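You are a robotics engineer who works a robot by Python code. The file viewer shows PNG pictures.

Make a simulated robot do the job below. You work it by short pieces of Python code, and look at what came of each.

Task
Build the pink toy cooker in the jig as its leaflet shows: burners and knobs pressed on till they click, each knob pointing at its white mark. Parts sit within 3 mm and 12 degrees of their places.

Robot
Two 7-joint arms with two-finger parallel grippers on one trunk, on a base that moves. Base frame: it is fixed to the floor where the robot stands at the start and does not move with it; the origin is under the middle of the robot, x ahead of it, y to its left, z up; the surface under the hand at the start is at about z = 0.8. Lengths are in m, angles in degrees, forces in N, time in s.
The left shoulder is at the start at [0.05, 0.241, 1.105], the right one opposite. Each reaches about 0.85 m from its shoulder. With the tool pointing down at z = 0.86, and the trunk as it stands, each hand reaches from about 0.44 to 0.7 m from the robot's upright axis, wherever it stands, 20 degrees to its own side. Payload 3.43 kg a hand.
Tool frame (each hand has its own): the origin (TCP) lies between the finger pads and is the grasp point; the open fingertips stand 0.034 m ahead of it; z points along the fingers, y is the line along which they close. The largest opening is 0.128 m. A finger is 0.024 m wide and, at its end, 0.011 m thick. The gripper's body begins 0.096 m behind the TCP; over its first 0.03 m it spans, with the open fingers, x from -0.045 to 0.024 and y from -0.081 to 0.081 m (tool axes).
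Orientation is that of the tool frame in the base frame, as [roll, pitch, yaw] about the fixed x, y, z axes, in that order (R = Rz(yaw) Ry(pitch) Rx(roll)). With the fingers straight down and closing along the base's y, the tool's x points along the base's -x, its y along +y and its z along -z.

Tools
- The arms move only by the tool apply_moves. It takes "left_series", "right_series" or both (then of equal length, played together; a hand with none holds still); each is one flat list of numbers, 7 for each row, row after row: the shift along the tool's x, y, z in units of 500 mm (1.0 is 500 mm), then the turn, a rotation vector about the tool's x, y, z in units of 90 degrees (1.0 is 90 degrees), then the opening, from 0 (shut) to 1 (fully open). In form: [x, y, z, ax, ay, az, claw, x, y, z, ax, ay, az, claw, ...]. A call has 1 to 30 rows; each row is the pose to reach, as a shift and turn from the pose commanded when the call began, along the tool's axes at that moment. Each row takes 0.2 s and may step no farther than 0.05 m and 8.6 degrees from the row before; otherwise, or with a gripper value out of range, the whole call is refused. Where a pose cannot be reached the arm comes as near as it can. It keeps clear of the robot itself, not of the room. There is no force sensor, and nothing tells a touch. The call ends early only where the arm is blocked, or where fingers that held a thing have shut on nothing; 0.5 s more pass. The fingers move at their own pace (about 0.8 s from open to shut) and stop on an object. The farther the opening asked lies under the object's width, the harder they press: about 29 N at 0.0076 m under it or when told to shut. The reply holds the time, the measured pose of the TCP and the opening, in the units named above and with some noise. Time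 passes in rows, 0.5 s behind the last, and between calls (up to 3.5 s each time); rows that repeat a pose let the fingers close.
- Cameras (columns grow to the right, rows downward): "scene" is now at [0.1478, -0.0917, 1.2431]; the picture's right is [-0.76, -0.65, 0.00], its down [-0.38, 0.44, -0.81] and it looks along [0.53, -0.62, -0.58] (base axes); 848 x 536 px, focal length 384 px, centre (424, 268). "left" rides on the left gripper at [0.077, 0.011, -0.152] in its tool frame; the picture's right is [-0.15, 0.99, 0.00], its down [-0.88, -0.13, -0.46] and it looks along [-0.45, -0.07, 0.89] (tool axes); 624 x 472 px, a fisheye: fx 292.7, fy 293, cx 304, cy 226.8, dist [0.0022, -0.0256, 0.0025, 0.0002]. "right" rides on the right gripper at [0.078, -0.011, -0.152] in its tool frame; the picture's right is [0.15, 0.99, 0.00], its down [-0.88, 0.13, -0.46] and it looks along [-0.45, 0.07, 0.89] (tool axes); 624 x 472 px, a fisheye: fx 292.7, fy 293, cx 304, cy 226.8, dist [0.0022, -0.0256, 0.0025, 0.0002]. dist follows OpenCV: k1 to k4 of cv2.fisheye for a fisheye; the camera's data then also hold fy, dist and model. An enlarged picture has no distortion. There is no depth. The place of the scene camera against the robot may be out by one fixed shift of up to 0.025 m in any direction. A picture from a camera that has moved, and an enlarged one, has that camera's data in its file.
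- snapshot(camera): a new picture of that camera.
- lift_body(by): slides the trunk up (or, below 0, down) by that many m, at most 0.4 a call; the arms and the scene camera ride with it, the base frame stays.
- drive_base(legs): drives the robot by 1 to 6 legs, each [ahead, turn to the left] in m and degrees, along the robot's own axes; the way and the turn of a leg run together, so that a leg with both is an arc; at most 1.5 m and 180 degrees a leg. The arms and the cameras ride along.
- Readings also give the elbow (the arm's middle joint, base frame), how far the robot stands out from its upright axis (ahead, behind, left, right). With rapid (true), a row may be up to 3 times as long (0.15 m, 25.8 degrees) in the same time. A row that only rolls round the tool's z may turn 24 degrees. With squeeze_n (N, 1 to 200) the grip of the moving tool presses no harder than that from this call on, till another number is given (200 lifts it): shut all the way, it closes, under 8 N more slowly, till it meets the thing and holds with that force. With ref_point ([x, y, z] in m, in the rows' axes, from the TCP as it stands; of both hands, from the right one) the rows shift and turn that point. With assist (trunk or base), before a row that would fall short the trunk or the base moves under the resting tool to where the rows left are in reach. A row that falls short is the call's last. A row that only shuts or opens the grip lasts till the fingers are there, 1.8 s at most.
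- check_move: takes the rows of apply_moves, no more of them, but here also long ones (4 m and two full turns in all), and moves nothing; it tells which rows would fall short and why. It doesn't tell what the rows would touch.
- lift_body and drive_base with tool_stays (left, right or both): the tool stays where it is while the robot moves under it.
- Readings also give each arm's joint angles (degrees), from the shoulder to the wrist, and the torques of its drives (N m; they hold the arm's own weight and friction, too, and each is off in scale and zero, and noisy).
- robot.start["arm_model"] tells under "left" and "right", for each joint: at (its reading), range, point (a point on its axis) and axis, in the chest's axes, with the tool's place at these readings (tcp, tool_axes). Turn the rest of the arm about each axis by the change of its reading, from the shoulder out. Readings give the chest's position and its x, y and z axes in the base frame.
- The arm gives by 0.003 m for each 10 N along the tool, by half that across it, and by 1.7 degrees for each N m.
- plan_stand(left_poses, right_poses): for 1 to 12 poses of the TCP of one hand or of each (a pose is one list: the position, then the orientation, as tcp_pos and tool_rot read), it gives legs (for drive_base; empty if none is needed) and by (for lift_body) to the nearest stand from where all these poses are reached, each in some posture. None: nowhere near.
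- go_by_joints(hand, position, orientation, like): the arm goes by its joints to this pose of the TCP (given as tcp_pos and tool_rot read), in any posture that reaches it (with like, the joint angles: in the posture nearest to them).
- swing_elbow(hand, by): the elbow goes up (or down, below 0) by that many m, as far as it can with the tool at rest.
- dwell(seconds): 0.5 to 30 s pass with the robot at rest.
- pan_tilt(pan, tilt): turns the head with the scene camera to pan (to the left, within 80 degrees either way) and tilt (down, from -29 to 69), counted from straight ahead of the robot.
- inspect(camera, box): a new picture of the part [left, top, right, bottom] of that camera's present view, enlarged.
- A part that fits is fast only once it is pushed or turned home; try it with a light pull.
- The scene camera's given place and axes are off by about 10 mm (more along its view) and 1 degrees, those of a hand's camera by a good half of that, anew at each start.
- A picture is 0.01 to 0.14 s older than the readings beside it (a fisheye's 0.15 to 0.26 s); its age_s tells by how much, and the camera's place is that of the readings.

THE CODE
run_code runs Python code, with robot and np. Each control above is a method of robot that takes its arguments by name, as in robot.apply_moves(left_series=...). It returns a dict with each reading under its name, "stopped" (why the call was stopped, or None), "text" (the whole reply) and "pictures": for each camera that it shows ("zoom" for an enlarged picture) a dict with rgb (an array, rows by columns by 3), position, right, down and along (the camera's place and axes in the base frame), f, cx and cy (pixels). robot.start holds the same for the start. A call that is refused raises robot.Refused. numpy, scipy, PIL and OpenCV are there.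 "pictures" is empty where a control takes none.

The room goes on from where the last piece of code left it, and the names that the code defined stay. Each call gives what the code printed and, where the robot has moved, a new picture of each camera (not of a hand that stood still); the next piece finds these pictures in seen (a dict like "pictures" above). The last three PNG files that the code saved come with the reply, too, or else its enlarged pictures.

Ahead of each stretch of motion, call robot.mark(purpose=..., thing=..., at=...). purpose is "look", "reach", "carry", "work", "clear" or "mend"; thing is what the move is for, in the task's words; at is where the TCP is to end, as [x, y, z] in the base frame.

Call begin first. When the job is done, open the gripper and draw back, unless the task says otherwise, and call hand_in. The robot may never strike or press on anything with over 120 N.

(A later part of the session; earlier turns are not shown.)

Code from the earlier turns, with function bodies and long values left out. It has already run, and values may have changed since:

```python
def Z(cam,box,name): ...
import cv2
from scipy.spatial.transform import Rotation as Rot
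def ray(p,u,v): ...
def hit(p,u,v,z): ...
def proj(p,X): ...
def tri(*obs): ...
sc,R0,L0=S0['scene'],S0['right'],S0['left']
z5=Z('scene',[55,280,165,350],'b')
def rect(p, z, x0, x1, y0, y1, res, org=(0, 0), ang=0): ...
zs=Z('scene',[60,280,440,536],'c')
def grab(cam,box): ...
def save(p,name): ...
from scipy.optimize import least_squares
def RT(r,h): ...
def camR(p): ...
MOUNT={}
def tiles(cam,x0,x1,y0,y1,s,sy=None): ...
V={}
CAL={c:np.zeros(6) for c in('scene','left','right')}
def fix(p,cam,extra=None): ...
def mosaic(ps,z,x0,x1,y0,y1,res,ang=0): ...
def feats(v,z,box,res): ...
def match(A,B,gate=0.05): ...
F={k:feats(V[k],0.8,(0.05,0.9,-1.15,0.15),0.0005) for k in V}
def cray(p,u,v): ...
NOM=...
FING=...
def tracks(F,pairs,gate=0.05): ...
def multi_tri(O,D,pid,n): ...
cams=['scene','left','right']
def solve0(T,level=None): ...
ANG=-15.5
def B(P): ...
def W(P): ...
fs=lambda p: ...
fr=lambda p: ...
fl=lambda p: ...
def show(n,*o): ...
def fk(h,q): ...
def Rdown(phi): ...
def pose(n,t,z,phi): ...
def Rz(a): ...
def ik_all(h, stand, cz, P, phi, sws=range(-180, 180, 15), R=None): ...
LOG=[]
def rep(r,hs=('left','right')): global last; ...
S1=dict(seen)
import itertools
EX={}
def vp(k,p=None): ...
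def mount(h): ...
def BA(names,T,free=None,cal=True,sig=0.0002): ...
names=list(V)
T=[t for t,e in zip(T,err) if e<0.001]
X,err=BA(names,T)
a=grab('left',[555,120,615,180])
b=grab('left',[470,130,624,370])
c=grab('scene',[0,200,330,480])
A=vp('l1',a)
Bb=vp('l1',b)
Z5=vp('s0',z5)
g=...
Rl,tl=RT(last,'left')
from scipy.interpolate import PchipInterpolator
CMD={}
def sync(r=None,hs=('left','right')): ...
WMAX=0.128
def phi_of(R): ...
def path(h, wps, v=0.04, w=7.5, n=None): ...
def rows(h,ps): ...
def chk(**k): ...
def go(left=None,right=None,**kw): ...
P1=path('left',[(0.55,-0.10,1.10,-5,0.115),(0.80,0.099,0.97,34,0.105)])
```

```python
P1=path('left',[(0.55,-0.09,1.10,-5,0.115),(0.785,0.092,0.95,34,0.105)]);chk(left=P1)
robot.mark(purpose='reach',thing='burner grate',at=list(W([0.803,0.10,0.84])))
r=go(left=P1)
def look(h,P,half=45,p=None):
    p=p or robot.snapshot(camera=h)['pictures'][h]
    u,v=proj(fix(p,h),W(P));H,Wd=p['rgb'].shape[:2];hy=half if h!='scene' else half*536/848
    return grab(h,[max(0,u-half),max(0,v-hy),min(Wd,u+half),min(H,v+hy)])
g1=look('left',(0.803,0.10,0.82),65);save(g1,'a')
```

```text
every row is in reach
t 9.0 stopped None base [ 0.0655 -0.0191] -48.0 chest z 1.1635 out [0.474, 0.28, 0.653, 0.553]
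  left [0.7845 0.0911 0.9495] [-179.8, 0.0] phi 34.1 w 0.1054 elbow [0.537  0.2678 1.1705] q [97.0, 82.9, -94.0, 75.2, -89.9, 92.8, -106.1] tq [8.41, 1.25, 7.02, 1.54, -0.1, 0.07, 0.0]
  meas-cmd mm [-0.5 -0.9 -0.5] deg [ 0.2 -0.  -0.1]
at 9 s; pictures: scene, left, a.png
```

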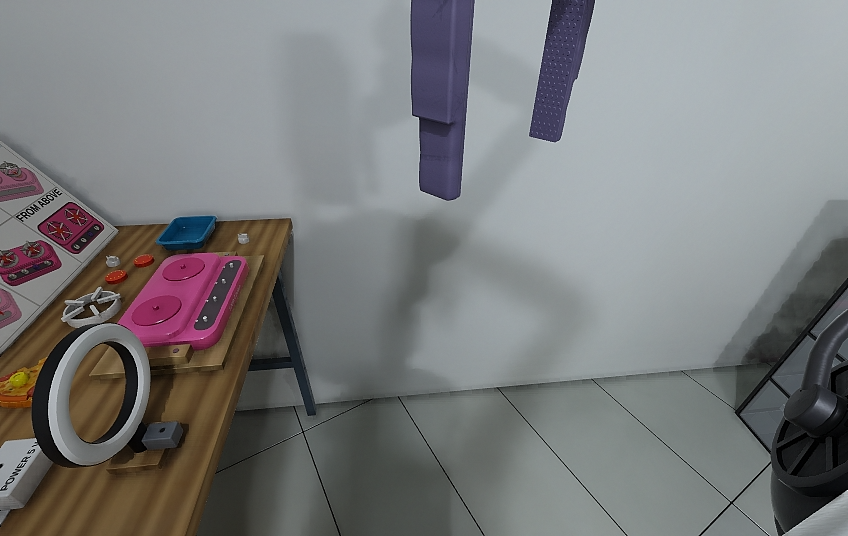

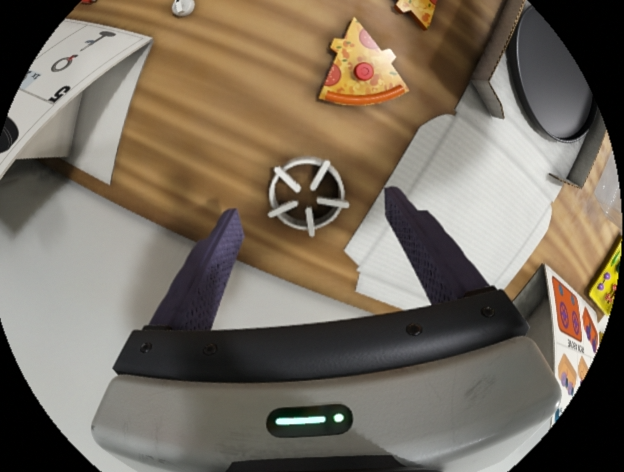

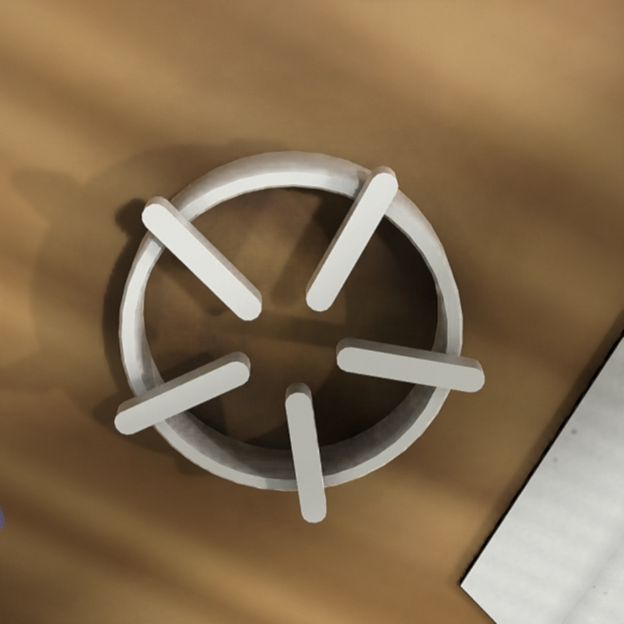

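```python
def offs(h):
    R,t=RT(last,h);p=robot.snapshot(camera=h)['pictures'][h];print(h,'pic-read mm (world)',((p['position']-t-R@NOM[h][1])*1000).round(1),Rot.from_matrix(R.T@camR(p)@MOUNT[h][0].T).as_rotvec(degrees=True).round(2))
offs('left');offs('right')
BOX=(0.05,0.9,-1.15,0.15)
def addview(k,cam,ps,z=0.81):
    V[k]=dict(cam=cam,ps=ps,r=last);F[k]=feats(V[k],z,BOX,0.0005)
MC={}
def tracks(F,pairs,gate=0.05):
    par={}
    def f(x):
        while par.setdefault(x,x)!=x:x=par[x]
        return x
    for a,b in pairs:
        if (a,b) not in MC: MC[a,b]=match(F[a],F[b],gate)
        m=MC[a,b]
        if not len(m):continue
        qa,qb=vp(a),vp(b);da=F[a]['r'][m[:,0]]@camR(qa).T;db=F[b]['r'][m[:,1]]@camR(qb).T
        n=np.cross(da,db);nn=np.linalg.norm(n,axis=1);e=np.abs(n@(qa['position']-qb['position']))/nn
        same=(np.linalg.norm(F[a]['r'][m[:,0]]-F[b]['r'][m[:,1]],axis=1)<0.004)&(V[a]['cam']==V[b]['cam'])
        for i,j in m[(e<0.008)&(nn>0.02)&~same]: par[f((a,i))]=f((b,j))
    g={}
    for x in list(par): g.setdefault(f(x),[]).append(x)
    return [[(k,F[k]['r'][i]) for k,i in t] for t in g.values() if len({k for k,i in t})==len(t)]
def refit(names=None,**kw):
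    global X,T
    names=names or list(V);T=tracks(F,list(itertools.combinations(names,2)),0.15)
    X,err=BA(names,T,sig=0.001,**kw);T=[t for t,e in zip(T,err) if e<0.001]
    X,err=BA(names,T,**kw);print(len(T),np.percentile(err,[50,90]),{k:sum(any(a==k for a,_ in t) for t in T) for k in names},CAL,{k:(EX[k]*1000).round(1) for k in names[-4:]},sep='\n')
addview('l2','left',tiles('left',20,460,0,150,150)+[g1]);refit()
c2=look('scene',(0.45,-0.77,0.84),85);save(c2,'b')
def topv(p,c,half=0.06,res=0.0002,ang=0):
    # top view about bench point c, 'up' = bench direction ang
    cc=Rz(-ang)@np.array(c);return mosaic(p if isinstance(p,list) else [p],c[2],cc[0]-half+res/2,cc[0]+half,cc[1]-half+res/2,cc[1]+half,res,ANG+ang)[0]
c=(0.802,0.10,0.823)
save(np.hstack([topv(vp('l2',g1),c,ang=34),topv(vp('s0',z5),c,ang=34)]),'a')
```

```text
left pic-read mm (world) [-0.5  0.9  1.3] [0.19 0.05 0.25]
right pic-read mm (world) [-0.5 -0.5 -0.8] [ 0.03 -0.15 -0.08]
1393
[0.0001 0.0004]
{'s0': 704, 'l0': 814, 'r0': 804, 's1': 169, 'l1': 639, 'r1': 290, 'l2': 97}
{'scene': array([-0.0054,  0.0089,  0.0227, -0.0107,  0.0072, -0.0095]), 'left': array([-0.0047, -0.0044, -0.0052,  0.0038, -0.0054, -0.0015]), 'right': array([-0.0015, -0.0048,  0.0023,  0.0014,  0.002 ,  0.0009])}
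{'s1': array([ 1.6,  1. , -0.3,  1.4,  1.4,  0.1]), 'l1': array([ 0.5,  0.5,  0.5, -1.5, -0.9,  1.5]), 'r1': array([-0.4,  0.1,  0.4, -0.3, -0.3,  1.4]), 'l2': array([ 0.6, -0.2, -0.3,  1.2,  1.6, -0. ])}
at 9 s; pictures: b.png, a.png
```

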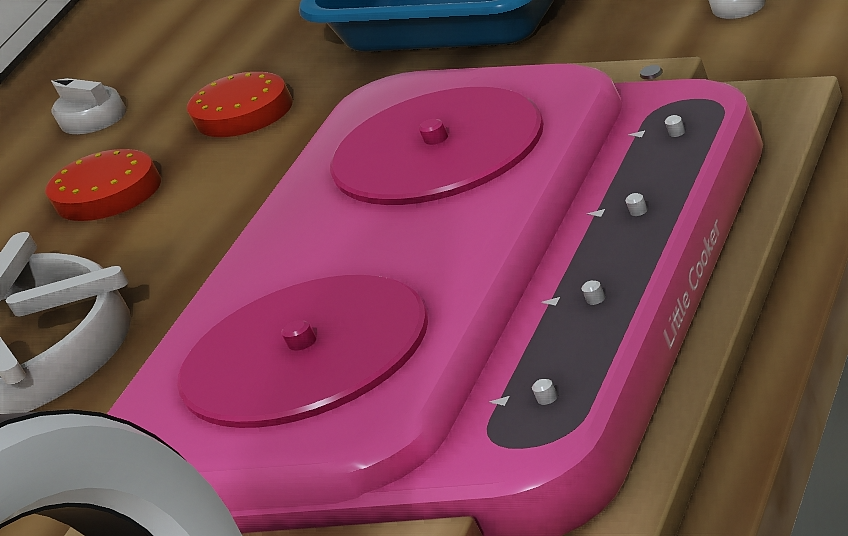

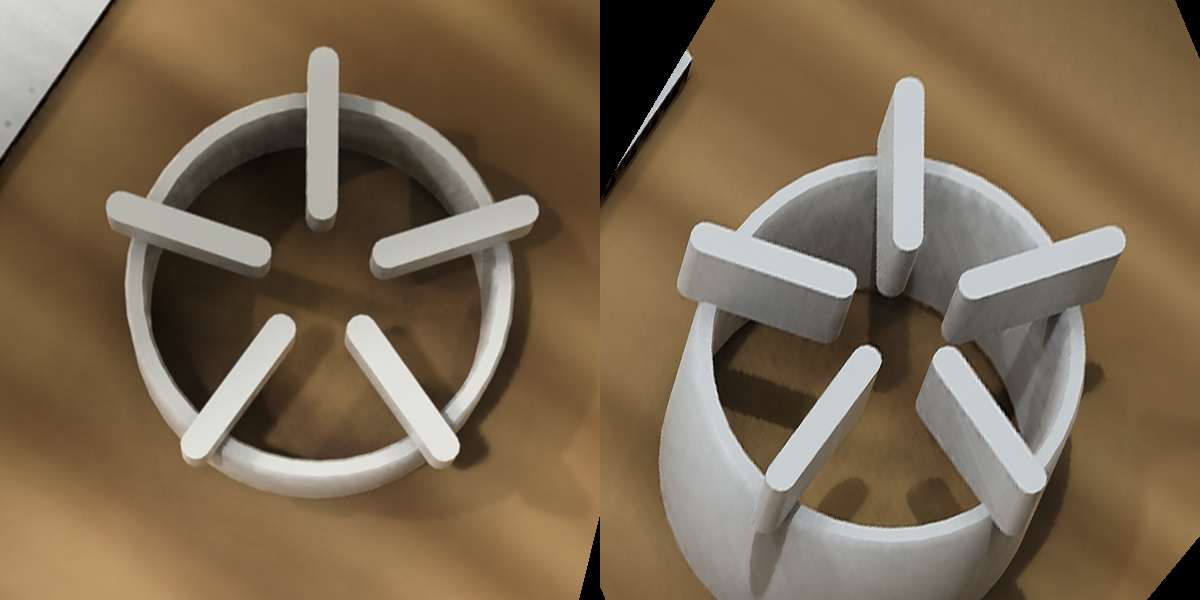

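```python
def tv(c,u,v,half=0.06,res=0.0002,ang=0):
    return np.array(c)+Rz(ang)@np.array([half-(v+1)*res,half-(u+1)*res,0])+Rz(ang)@np.array([res,res,0])
pa=vp('l2',g1);pb=vp('s0',z5)
G=B(show('grate top',(pa,*proj(pa,W(tv(c,321.6,274.2,ang=34)))),(pb,*proj(pb,W(tv(c,307,305.2,ang=34))))))
o,d=ray(pb,*proj(pb,W(tv((0.8,0.1,0.825),0,0))))
near=[x for x,t in zip(X,T) if any(k=='l2' for k,_ in t) and np.linalg.norm(B(x)[:2]-[0.65,0.09])<0.06];print('pizza top',np.median(near,0),len(near))
print('pizza thickness',[ (z,B(hit(vp('s0',zs),306,321,0.81)),B(hit(vp('s0',zs),310,331,z))) for z in(0.80,0.798)])
tgt=G+Rz(34)@[-0.005,0,0]
P=path('left',[(tgt[0],tgt[1],0.885,33.7,0.102),(tgt[0],tgt[1],0.840,33.7,0.10)],v=0.025)
robot.mark(purpose='reach',thing='burner grate',at=list(P[-1][1]))
r=go(left=P);offs('left')
g2=look('left',G,85);save(g2,'a');save(topv(fl(g2),G,ang=34),'b')
```

```text
grate top [ 0.808  -0.12    0.8173] bench [0.8107 0.1003 0.8173] [0.0001, 0.0001]
pizza top [ 0.6706 -0.1057  0.8073] 72
pizza thickness [(0.8, array([0.5257, 0.0271, 0.81  ]), array([0.5264, 0.0281, 0.8   ])), (0.798, array([0.5257, 0.0271, 0.81  ]), array([0.528 , 0.0285, 0.798 ]))]
t 10.9 stopped None base [ 0.0655 -0.0191] -48.0 chest z 1.1659 out [0.482, 0.28, 0.675, 0.556]
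  left [0.8073 0.0956 0.8531] [-177.6, -0.3] phi 33.6 w 0.0986 elbow [0.5552 0.2507 1.1586] q [88.6, 78.9, -104.1, 65.7, -82.4, 73.8, -113.0] tq [0.1, 0.5, 0.3, 2.13, -0.1, 0.05, -0.07]
  meas-cmd mm [ 0.8 -1.9 13.1] deg [2.4  0.3  0.09]
left pic-read mm (world) [-1.1  1.5  1.4] [0.27 0.11 0.12]
at 11 s; pictures: scene, left, a.png, b.png
```

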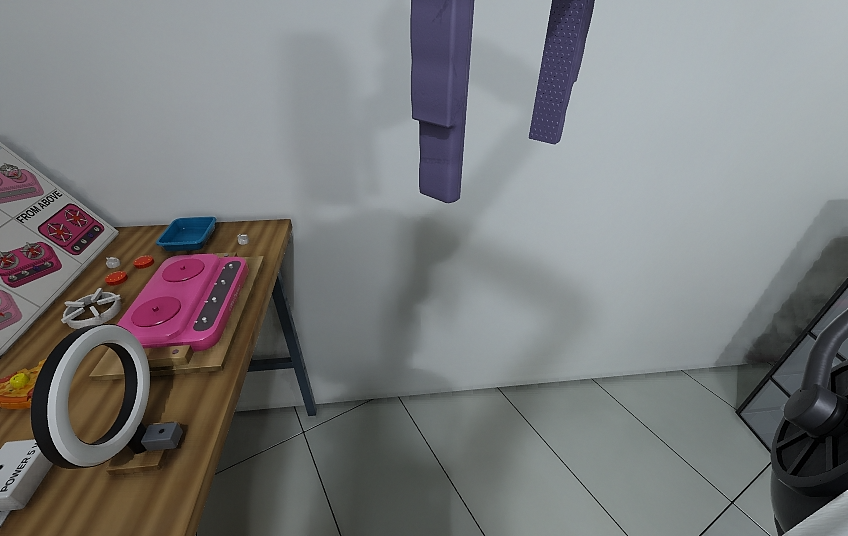

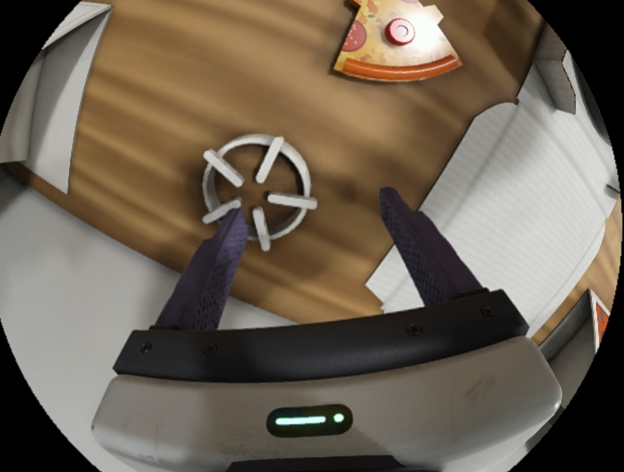

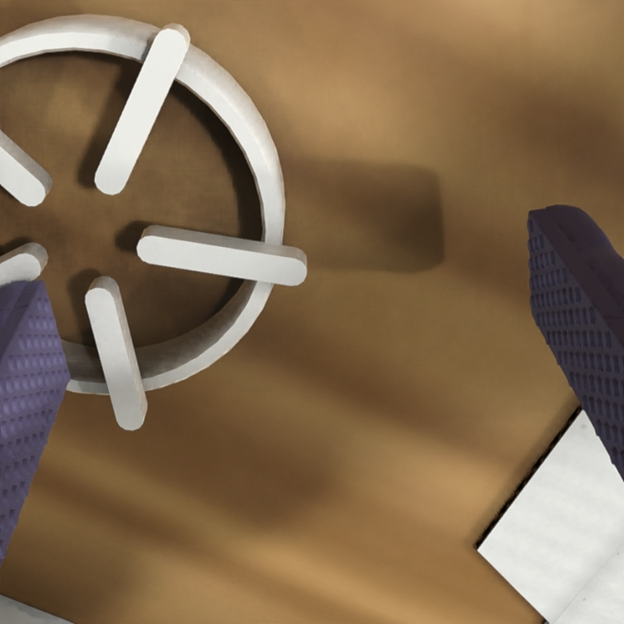

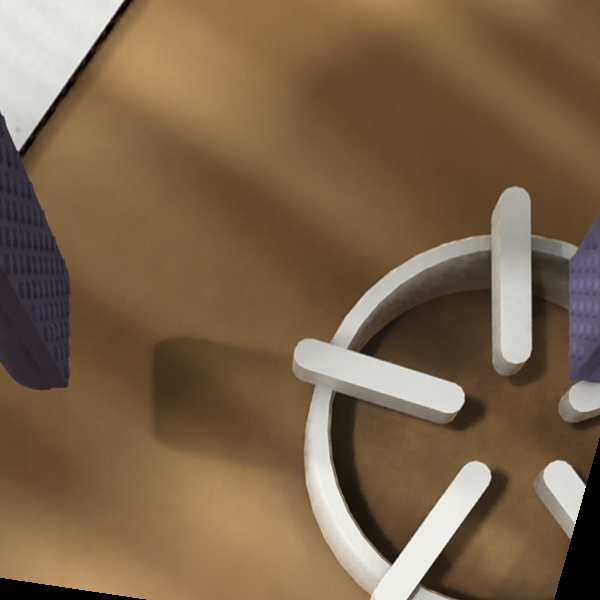

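```python
c=np.array([0.8125,0.051,0.8173])
g3=look('left',c,75);save(topv(fl(g3),c,ang=34),'a')
p0=B(CMD['left'][1]);tgt=c+Rz(34)@[-0.005,0,0]
P=path('left',[(p0[0],p0[1]-0.001,0.868,33.7),(p0[0],p0[1]-0.015,0.876,33.7),(tgt[0],tgt[1],0.872,33.7,0.10)],v=0.022)
robot.mark(purpose='mend',thing='burner grate',at=list(P[-1][1]))
r=go(left=P);offs('left')
g4=look('left',c,75);save(topv(fl(g4),c,ang=34),'b')
```

```text
t 12.6 stopped None base [ 0.0655 -0.0191] -48.0 chest z 1.1654 out [0.519, 0.28, 0.642, 0.554]
  left [0.8069 0.048  0.8724] [-180.0, -0.1] phi 33.5 w 0.1019 elbow [0.5671 0.2201 1.1612] q [90.4, 72.7, -102.1, 64.7, -84.7, 79.6, -107.2] tq [9.84, 2.59, 5.99, 1.1, -0.09, 0.02, -0.09]
  meas-cmd mm [-1.4 -0.2  0.4] deg [-0.   0.1  0.2]
left pic-read mm (world) [-0.7  2.  -0.1] [ 0.19  0.06 -0.  ]
at 13 s; pictures: scene, left, a.png, b.png
```

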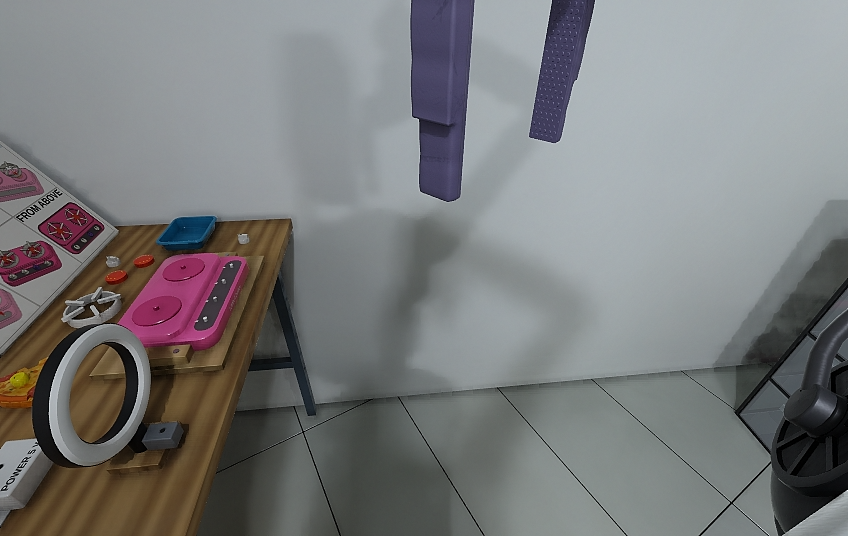

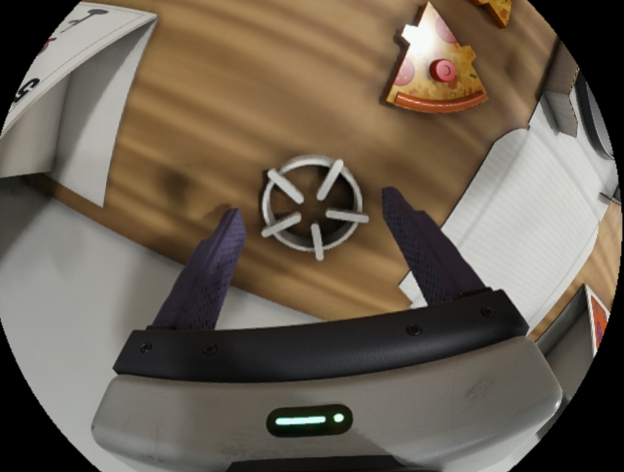

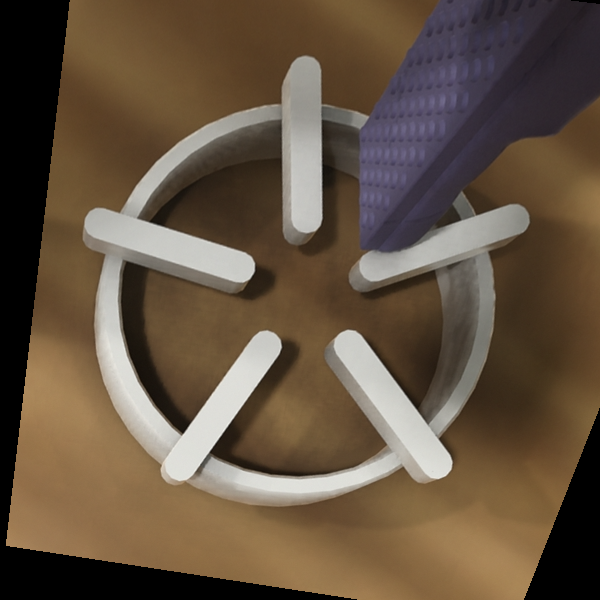

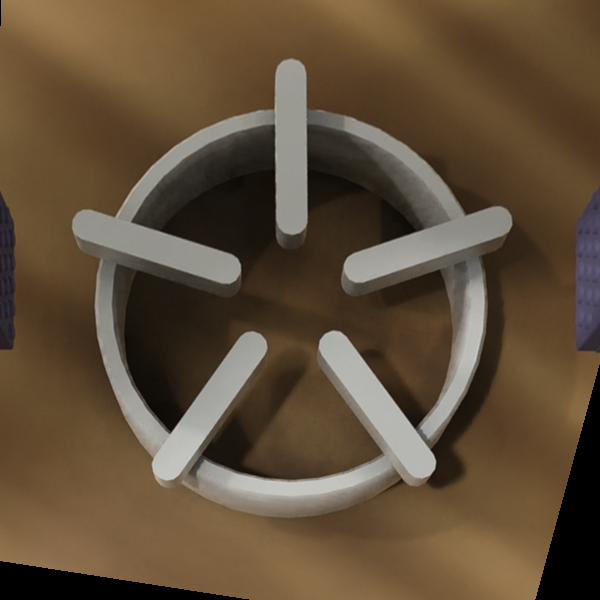

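```python
addview('l3','left',[grab('left',[365,0,505,130]),grab('left',[60,0,200,140]),g4]);refit()
from scipy.ndimage import map_coordinates,gaussian_filter
def edges(p,P3,N3,rng=0.0015,sign=0,chan=None):
    # strongest edge along each normal; points and normals in bench frame
    im=p['rgb'].astype(float);im=im.mean(2,keepdims=True) if chan is None else chan(im)
    s=np.linspace(-rng,rng,61);Q=(P3[:,None]+s[None,:,None]*N3[:,None])@Rz(ANG).T;uv=proj(p,Q)
    I=np.stack([map_coordinates(gaussian_filter(im[...,i],0.8),[uv[...,1],uv[...,0]],order=1,mode='nearest') for i in range(im.shape[2])],-1)
    g=np.gradient(I,axis=1);g=np.linalg.norm(g,axis=2) if sign==0 else sign*g[...,0]
    g=gaussian_filter(g,(0,1.0));j=g.argmax(1);ii=np.arange(len(j));return uv[ii,j],g[ii,j]*(j>0)*(j<60)
def hitB(p,uv,z): return np.array([B(hit(p,u,v,z)) for u,v in uv])
def spoke_pts(c,ang,r0,r1,w):
    P=[];N=[]
    for k in range(5):
        R=Rz(ang+72*k)
        for r in np.linspace(r0,r1,10):
            for sg in(1,-1):P.append(c+R@[r,sg*w,0]);N.append(R@[0,sg,0])
        for a in np.radians([-60,-30,0,30,60]):
            for r,sg in((r0,-1),(r1,1)):n=np.array([sg*np.cos(a),np.sin(a),0]);P.append(c+R@(np.array([r,0,0])+w*n));N.append(R@n)
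    return np.array(P),np.array(N)
def fit_grate(p,c,ang):
    x=np.array([c[0],c[1],ang,0.014,0.0428,0.003]);z=c[2];cam=B(p['position'])
    for rng in(0.002,0.001,0.0006):
        P,N=spoke_pts(np.r_[x[:2],z],*x[2:]);m=((P-cam)*N).sum(1)>0;P,N=P[m],N[m]
        uv,g=edges(p,P,N,rng,-1);E=hitB(p,uv[g>0.3*np.median(g)],z)
        def f(x):
            d=[]
            for k in range(5):
                q=(E-np.r_[x[:2],z])@Rz(x[2]+72*k);d.append(np.hypot(q[:,0]-np.clip(q[:,0],x[3],x[4]),q[:,1])-x[5])
            return np.min(d,0)
        s=least_squares(f,x,loss='soft_l1',f_scale=0.0001,x_scale=[1,1,1000,1,1,1]);x=s.x
    print('grate',(x*[1000,1000,1,1000,1000,1000]).round(2),'res',np.median(np.abs(s.fun)).round(6),'cam',cam,'R/h',(x[4]+x[5])/(cam[2]-z));return x
def atz(p,P,z): return B(hit(p,*proj(p,W(P)),z))
for z in(0.817,0.821):
    for p,c0 in((vp('l2',g1),G),(fl(g3),tv(c,306,287,ang=34)),(vp('l3',g4),tv(c,293,288,ang=34))):
        x=fit_grate(p,atz(p,c0,z),34)
Rc,tc=RT(LOG[-2],'left');print('touch',[tc+Rc@[-0.01,y,0.034] for y in(-0.05,-0.055)])
near=[x for x,t in zip(X,T) if any(k=='l3' for k,_ in t) and np.linalg.norm(B(x)[:2]-[0.65,0.09])<0.07];print('pizza top',np.median(near,0),len(near))
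```

```text
1455
[0.0001 0.0004]
{'s0': 707, 'l0': 814, 'r0': 809, 's1': 171, 'l1': 638, 'r1': 289, 'l2': 157, 'l3': 97}
{'scene': array([-0.0053,  0.0087,  0.0226, -0.0112,  0.0077, -0.0099]), 'left': array([-0.0048, -0.0042, -0.0054,  0.0048, -0.0056, -0.0015]), 'right': array([-0.0015, -0.0048,  0.0022,  0.0021,  0.002 ,  0.0011])}
{'l1': array([ 0.5,  0.4,  0.6, -1.8, -1.4,  1.3]), 'r1': array([-0.4,  0.1,  0.3, -0.2, -0.7,  1.2]), 'l2': array([ 0.9, -0.3, -0.2,  1.7,  1.5, -0.6]), 'l3': array([-0.3,  0.4, -0.3, -0.2,  0.1,  0.4])}
grate [810.52 100.37  33.47  14.12  43.26   3.1 ] res 2.6e-05 cam [0.709  0.0517 1.1057] R/h 0.16054336142961084
grate [815.51  51.01  34.49  14.21  43.63   3.08] res 2.1e-05 cam [0.7289 0.062  1.0094] R/h 0.24274650068595302
grate [814.06  53.4   34.44  14.11  43.25   3.13] res 2.2e-05 cam [0.7321 0.0093 1.0278] R/h 0.2200679771429631
grate [809.12  99.7   33.47  13.93  42.66   3.05] res 2.3e-05 cam [0.709  0.0517 1.1057] R/h 0.1605588764577059
grate [813.7   51.24  34.49  13.92  42.71   3.02] res 2.2e-05 cam [0.7289 0.062  1.0094] R/h 0.24269608160277575
grate [812.51  52.56  34.44  13.83  42.42   3.07] res 1.9e-05 cam [0.7321 0.0093 1.0278] R/h 0.22005140905977888
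touch [array([ 0.8288, -0.1694,  0.8212]), array([ 0.8304, -0.1741,  0.8214])]
pizza top [ 0.6785 -0.0719  0.8072] 33
at 13 s; pictures: 097_zoom.png, 098_zoom.png
```

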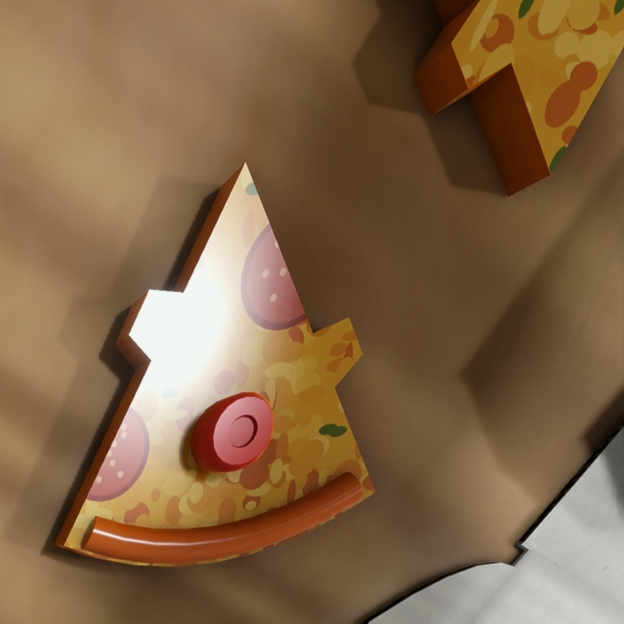

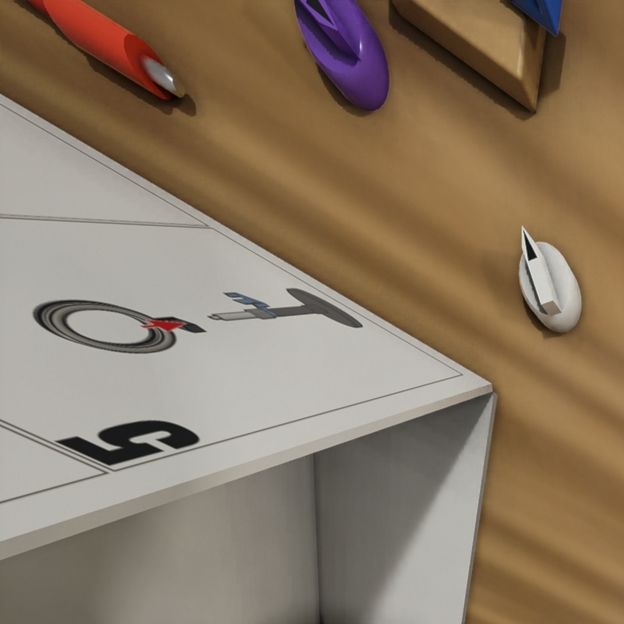

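```python
for h in FING: FING[h]=[(r,(a,np.sign(b)*0.065)) for r,(a,b) in FING[h]]
def totool(h,p,P):
    R,t=mount(h);return R@(camR(p).T@(W(P)-p['position']))+t
def tocmd(h,p,P): return B(CMD[h][0]@totool(h,p,P)+CMD[h][1])
Gc=tocmd('left',vp('l3',g4),(0.81406,0.0534,0.817));print(Gc)
tgt=Gc+Rz(34)@[-0.005,0,0]
P=path('left',[(tgt[0],tgt[1],0.860,34.4,0.098),(tgt[0],tgt[1],0.839,34.4,0.094)],v=0.02)
P+=[(P[-1][0],P[-1][1],0.064/WMAX)]
robot.mark(purpose='reach',thing='burner grate',at=list(P[-1][1]))
r=go(left=P);offs('left')
g5=look('left',Gc,85);save(g5,'a');save(topv(fl(g5),Gc,ang=34),'b')
x=fit_grate(fl(g5),(0.81406,0.0534,0.817),34.4)
```

```text
[0.8162 0.0527 0.8164]
t 14.4 stopped None base [ 0.0655 -0.0191] -48.0 chest z 1.1654 out [0.52, 0.28, 0.646, 0.554]
  left [0.8111 0.049  0.8399] [180.0, -0.1] phi 34.5 w 0.0799 elbow [0.5705 0.2089 1.1541] q [85.9, 70.7, -102.5, 61.1, -83.0, 75.2, -108.3] tq [10.12, 3.22, 6.14, 0.64, -0.05, 0.13, -0.11]
  meas-cmd mm [-1.  -0.9  0.9] deg [ 0.   0.1 -0.1]
left pic-read mm (world) [0.1 1.3 2.3] [0.14 0.19 0.16]
grate [815.53  52.05  34.4   14.23  43.6    3.14] res 2.6e-05 cam [0.7377 0.0087 0.9972] R/h 0.2593489543568061
at 14 s; pictures: scene, left, a.png, b.png
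```

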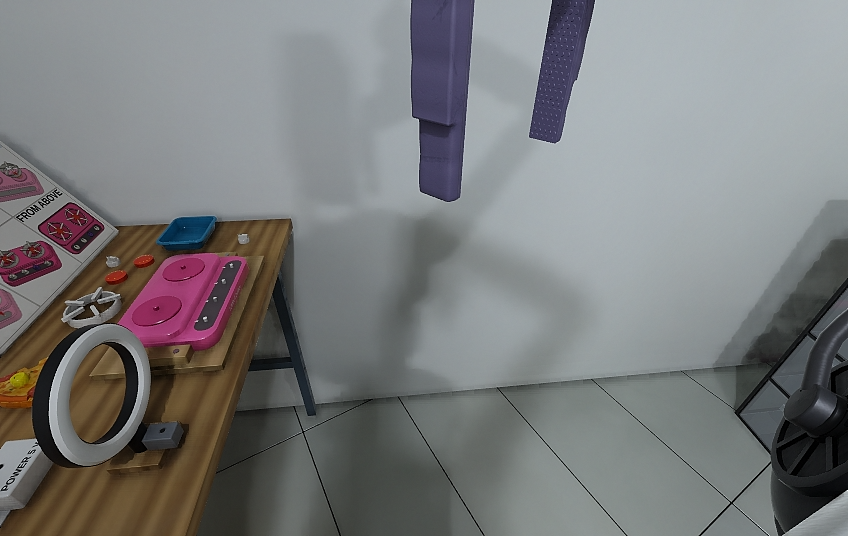

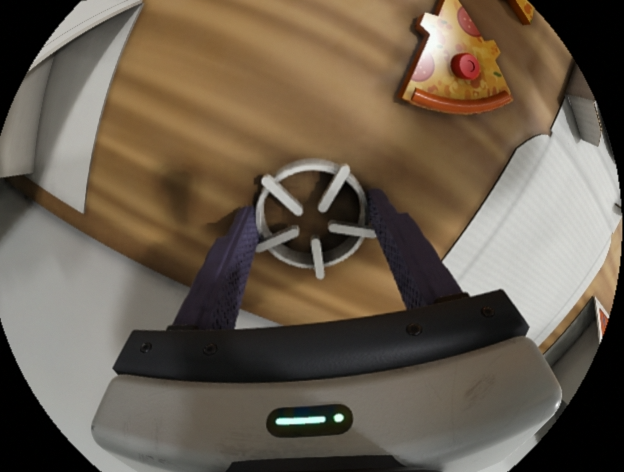

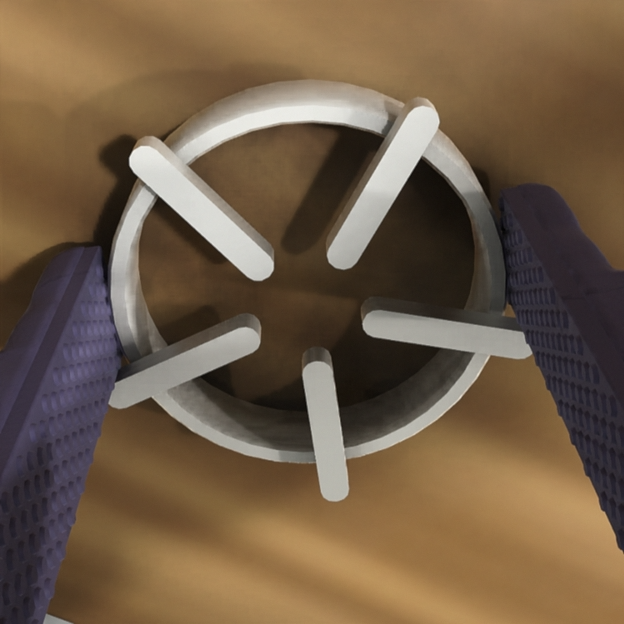

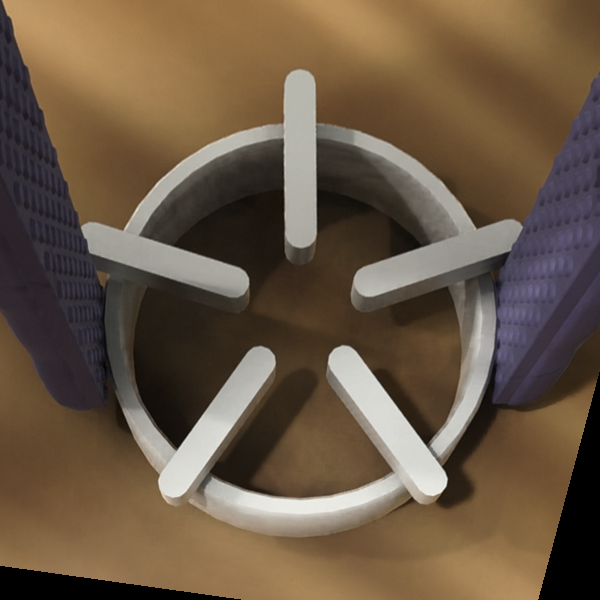

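```python
G2hand=totool('left',fl(g5),atz(fl(g5),np.r_[x[:2],0.817],0.9972-0.04637/0.25935));print(G2hand)
base=np.r_[B(last['robot x, y, heading'][:2]),0];hd=last['robot x, y, heading'][2]-ANG
e=base+Rz(hd)@[0.42,0.24,1.09];p0=B(CMD['left'][1])
P=path('left',[(p0[0],p0[1],0.88,34.4),(0.72,0.02,1.01,5),(e[0],e[1],e[2],hd+5)]);chk(left=P)
robot.mark(purpose='carry',thing='burner grate',at=list(P[-1][1]))
r=go(left=P)
a=grab('right',[330,20,480,170]);save(a,'a');save(V['l1']['ps'][0],'b')
```

```text
[-0.0048 -0.0005  0.0235]
every row is in reach
t 18.0 stopped None base [ 0.0655 -0.0191] -48.0 chest z 1.1653 out [0.468, 0.28, 0.531, 0.553]
  left [ 0.5232 -0.1703  1.0904] [-180.0, 0.2] phi -43.0 w 0.0799 elbow [0.5772 0.1159 1.2498] q [113.0, 50.7, -89.3, 104.7, -71.1, 103.9, -118.9] tq [11.37, 1.05, 6.52, -0.06, -0.07, 0.06, -0.12]
  meas-cmd mm [-1.6  0.4  0.4] deg [ 0.  -0.2  0. ]
at 18 s; pictures: scene, left, a.png, b.png
```

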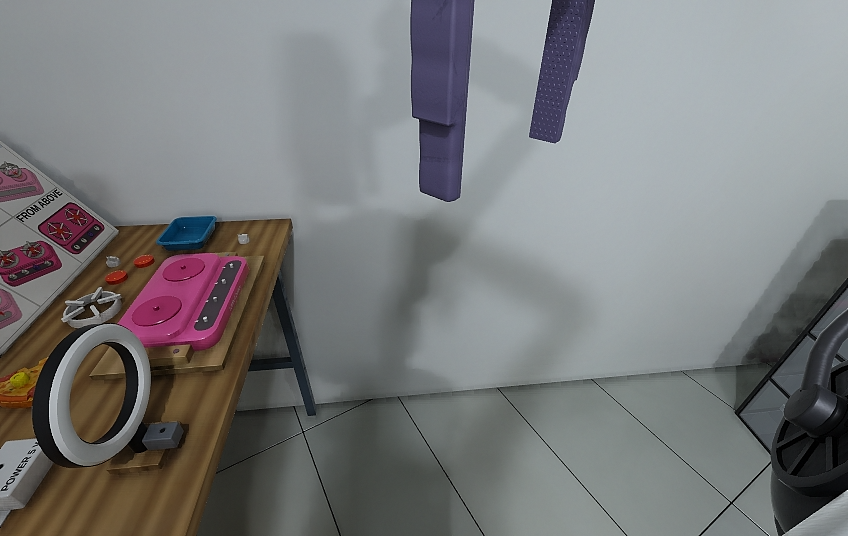

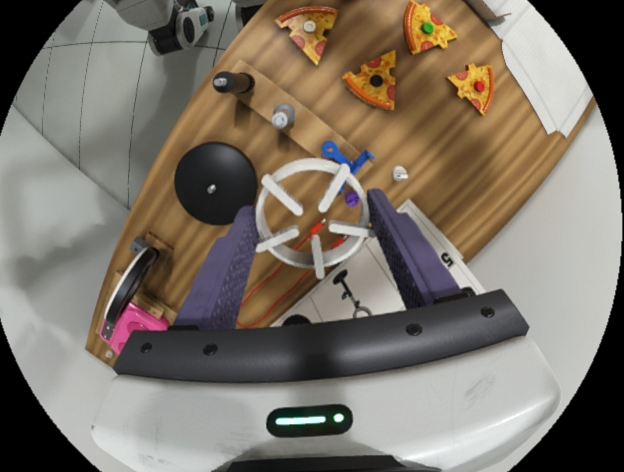

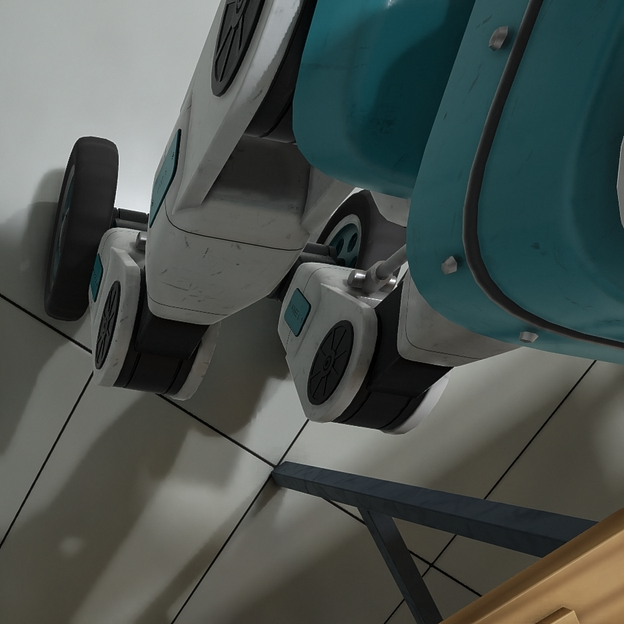

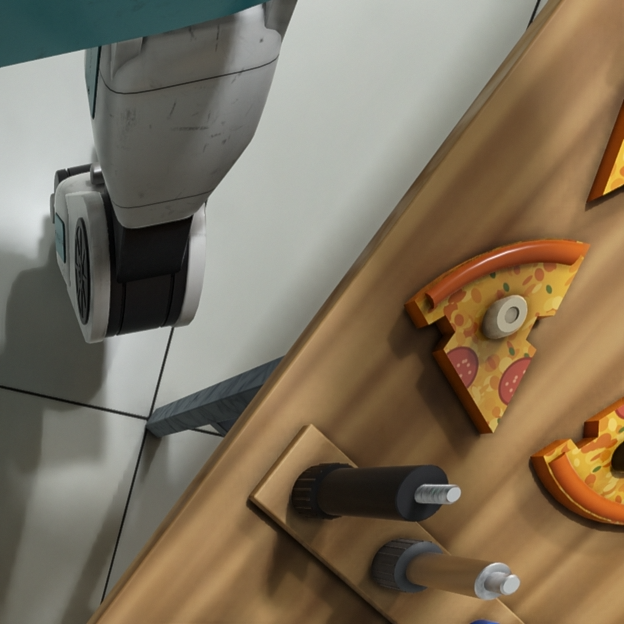

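```python
print('leg',B(hit(vp('r1',a),273,471,0)),B(hit(vp('r1',a),285,462,0)))
K=B(show('knee',(vp('r1',a),400,432),(vp('l1'),186,325)));print(Rz(-hd)@(K-base),np.linalg.norm((K-base)[:2]))
print('wheel',Rz(-hd)@(B(hit(vp('r1',a),62,220,0.18))-base))
addview('l4','left',tiles('left',130,530,0,260,135))
refit()
save(np.hstack([topv([vp('l4',p) for p in V['l4']['ps']],(0.64,-0.155,0.82),0.08,0.00025),topv([vp('l1',p) for p in V['l1']['ps']],(0.64,-0.155,0.82),0.08,0.00025)]),'a')
```

```text
leg [ 0.3904 -0.0484  0.    ] [ 0.3905 -0.0255  0.    ]
knee [ 0.2879 -0.1089  0.4285] bench [ 0.3065 -0.028   0.4285] [0.0023, 0.0023]
[0.1679 0.1732 0.4285] 0.24119108578094578
wheel [-0.0186 -0.2342  0.18  ]
1598
[0.0001 0.0005]
{'s0': 720, 'l0': 862, 'r0': 833, 's1': 172, 'l1': 701, 'r1': 290, 'l2': 157, 'l3': 95, 'l4': 459}
{'scene': array([-0.0056,  0.0083,  0.0219, -0.0109,  0.008 , -0.0097]), 'left': array([-0.0046, -0.0039, -0.0063,  0.0045, -0.0061, -0.0013]), 'right': array([-0.0015, -0.0043,  0.0012,  0.0026,  0.0021,  0.0014])}
{'r1': array([-0.4,  0.1,  0.3, -0.2, -0.7,  1.1]), 'l2': array([ 1. , -0.3, -0.2,  1.9,  1.8, -0.6]), 'l3': array([-0.3,  0.4, -0.4, -0. ,  0.5,  0.4]), 'l4': array([-0.1,  0.2,  0. , -0.9, -1.2,  0. ])}
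at 18 s; pictures: a.png
```

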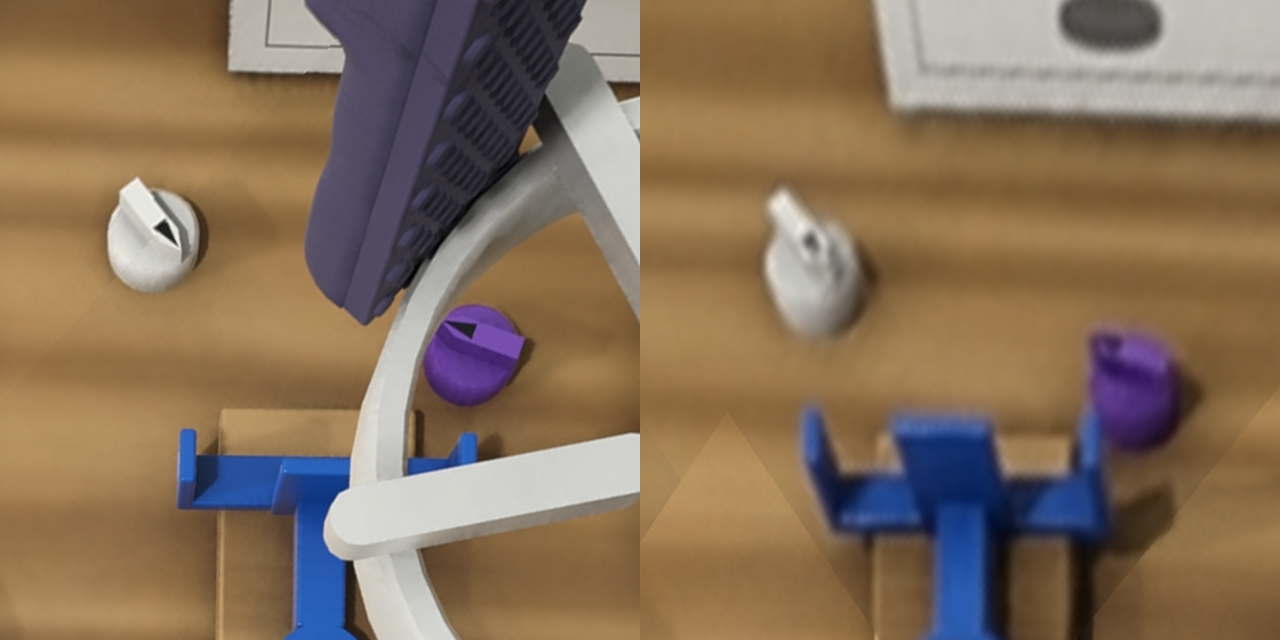

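```python
robot.mark(purpose='carry',thing='burner grate',at=list(W([0.53,-0.23,1.09])))
rep(robot.drive_base(legs=[[0.0,-44],[0.37,0],[0.09,88]]));sync()
```

```text
t 26.1 stopped None base [ 0.1049 -0.4525] -5.3 chest z 1.1661 out [0.468, 0.28, 0.53, 0.554]
  left [ 0.5464 -0.2564  1.0905] [179.7, 0.2] phi -0.6 w 0.0799 elbow [ 0.3922 -0.0128  1.2484] q [112.9, 50.7, -89.1, 104.7, -71.1, 104.1, -118.8] tq [11.9, 0.4, 6.42, -0.27, -0.03, 0.21, -0.06]
  right [ 0.3583 -0.8164  1.22  ] [-180.0, 0.0] phi -5.3 w 0.1279 elbow [ 0.0966 -0.9344  1.3605] q [9.7, 128.4, 25.7, 109.6, 139.9, -104.7, 32.3] tq [4.19, 6.52, 3.43, -4.37, 0.0, 0.01, 0.01]
at 26 s; pictures: scene, right, left
```

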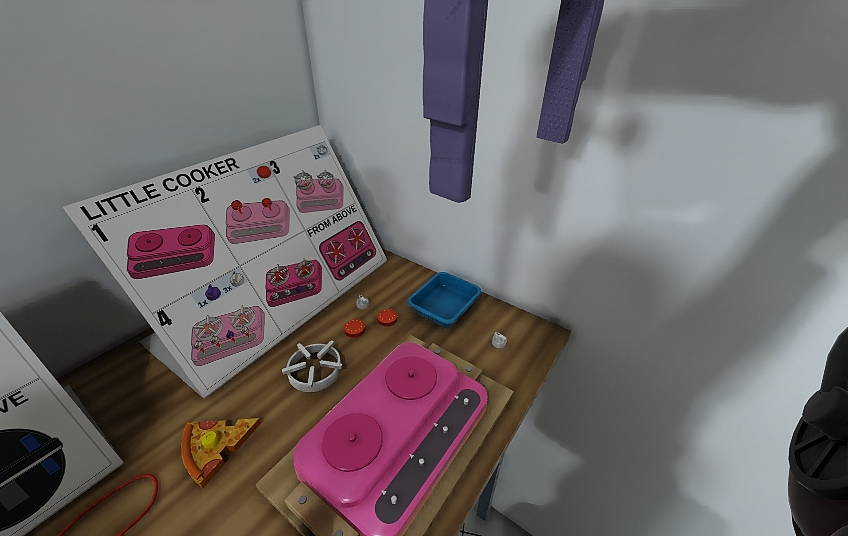

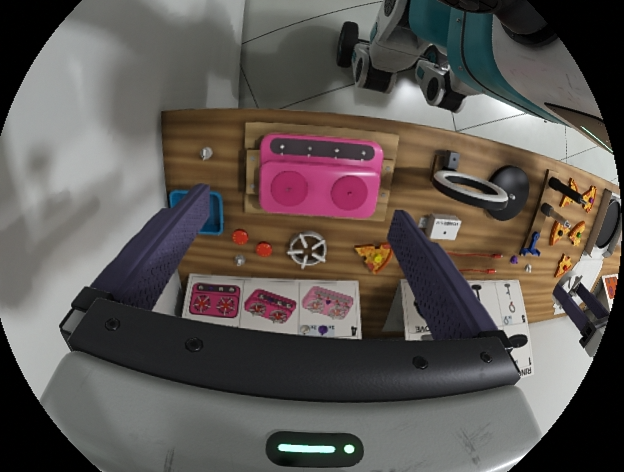

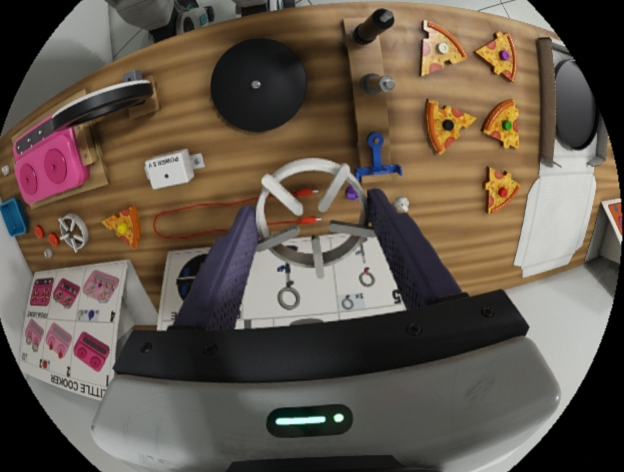

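```python
S2=dict(seen)
g6=grab('left',[230,135,400,305]);save(np.hstack([g5['rgb'],g6['rgb']]),'a')
a=grab('scene',[60,115,400,400]);save(a,'b')
b=grab('right',[540,250,610,320]);save(b,'c')
```

```text
at 26 s; pictures: a.png, b.png, c.png
```

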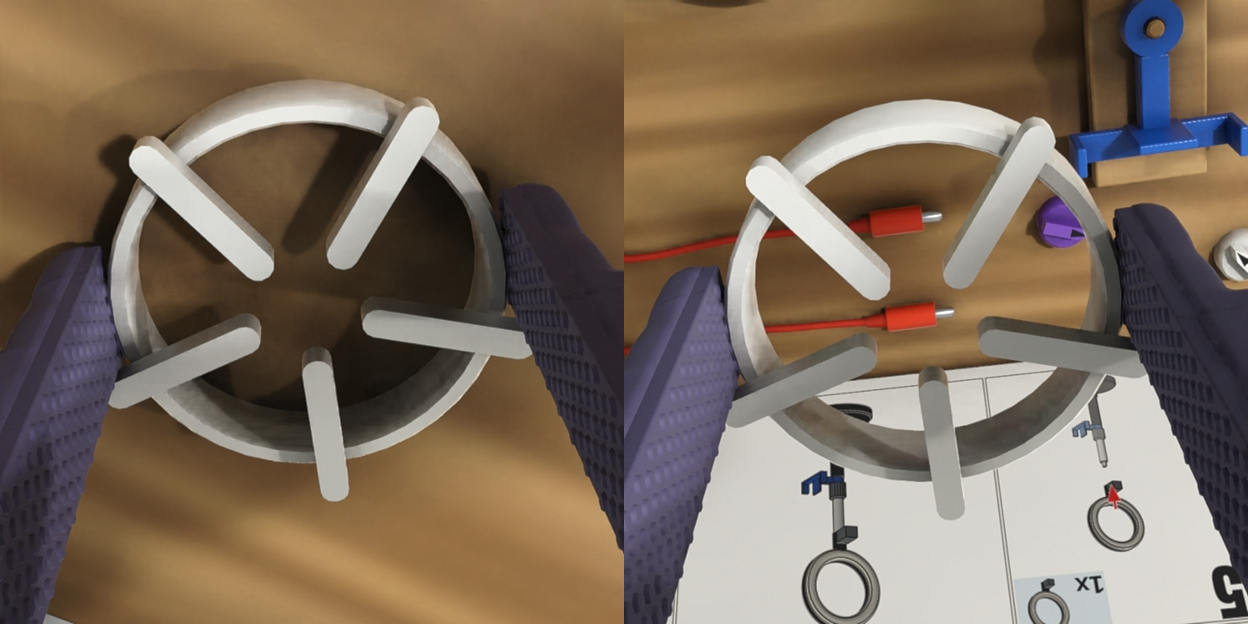

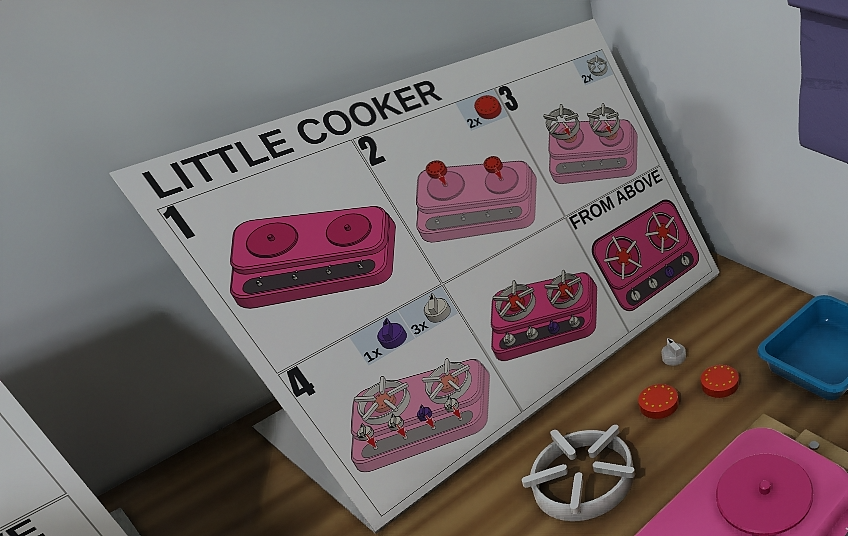

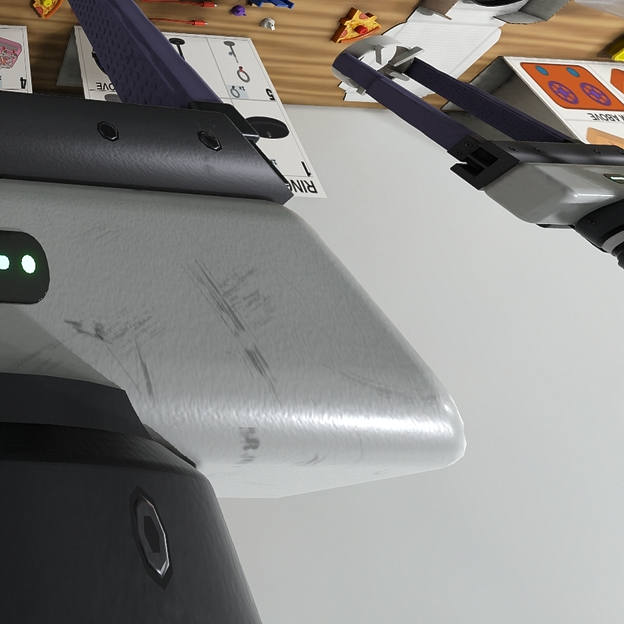

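```python
offs('left');offs('right')
addview('s2','scene',tiles('scene',100,540,230,536,230,150))
addview('r2','right',tiles('right',170,420,115,335,125))
addview('l5','left',tiles('left',10,210,90,330,125)+[grab('left',[400,20,540,160])])
refit()
def ms(k,z,*b,res=0.0004): return mosaic([vp(k,p) for p in V[k]['ps']],z,*b,res,ANG)[0]
save(ms('r2',0.85,0.33,0.70,-1.03,-0.6),'a');save(ms('s2',0.85,0.33,0.70,-1.03,-0.6),'b')
save(np.rot90(grab('right',[180,270,245,330])['rgb'],2),'c')
```

```text
left pic-read mm (world) [0.2 1.2 1.8] [0.15 0.04 0.04]
right pic-read mm (world) [-1.2  0.  -1.6] [0.16 0.03 0.05]
2245
[0.0001 0.0005]
{'s0': 753, 'l0': 914, 'r0': 1099, 's1': 196, 'l1': 753, 'r1': 289, 'l2': 156, 'l3': 95, 'l4': 553, 's2': 319, 'r2': 237, 'l5': 898}
{'scene': array([-0.0052,  0.0079,  0.0219, -0.011 ,  0.0095, -0.0079]), 'left': array([-0.005 , -0.0038, -0.0065,  0.0049, -0.0077, -0.0001]), 'right': array([-0.0013, -0.0045,  0.0009,  0.0021,  0.0015,  0.0027])}
{'l4': array([-0.3,  0.7,  0. , -1. , -0.7,  0.9]), 's2': array([-0.3, -0.3,  0.5,  0. , -0.2,  0.6]), 'r2': array([ 0.3,  0.4,  0.6, -1.2,  1. , -1.1]), 'l5': array([ 0.4, -0.3,  0.9, -0.9, -1.6, -1.9])}
at 26 s; pictures: a.png, b.png, c.png
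```

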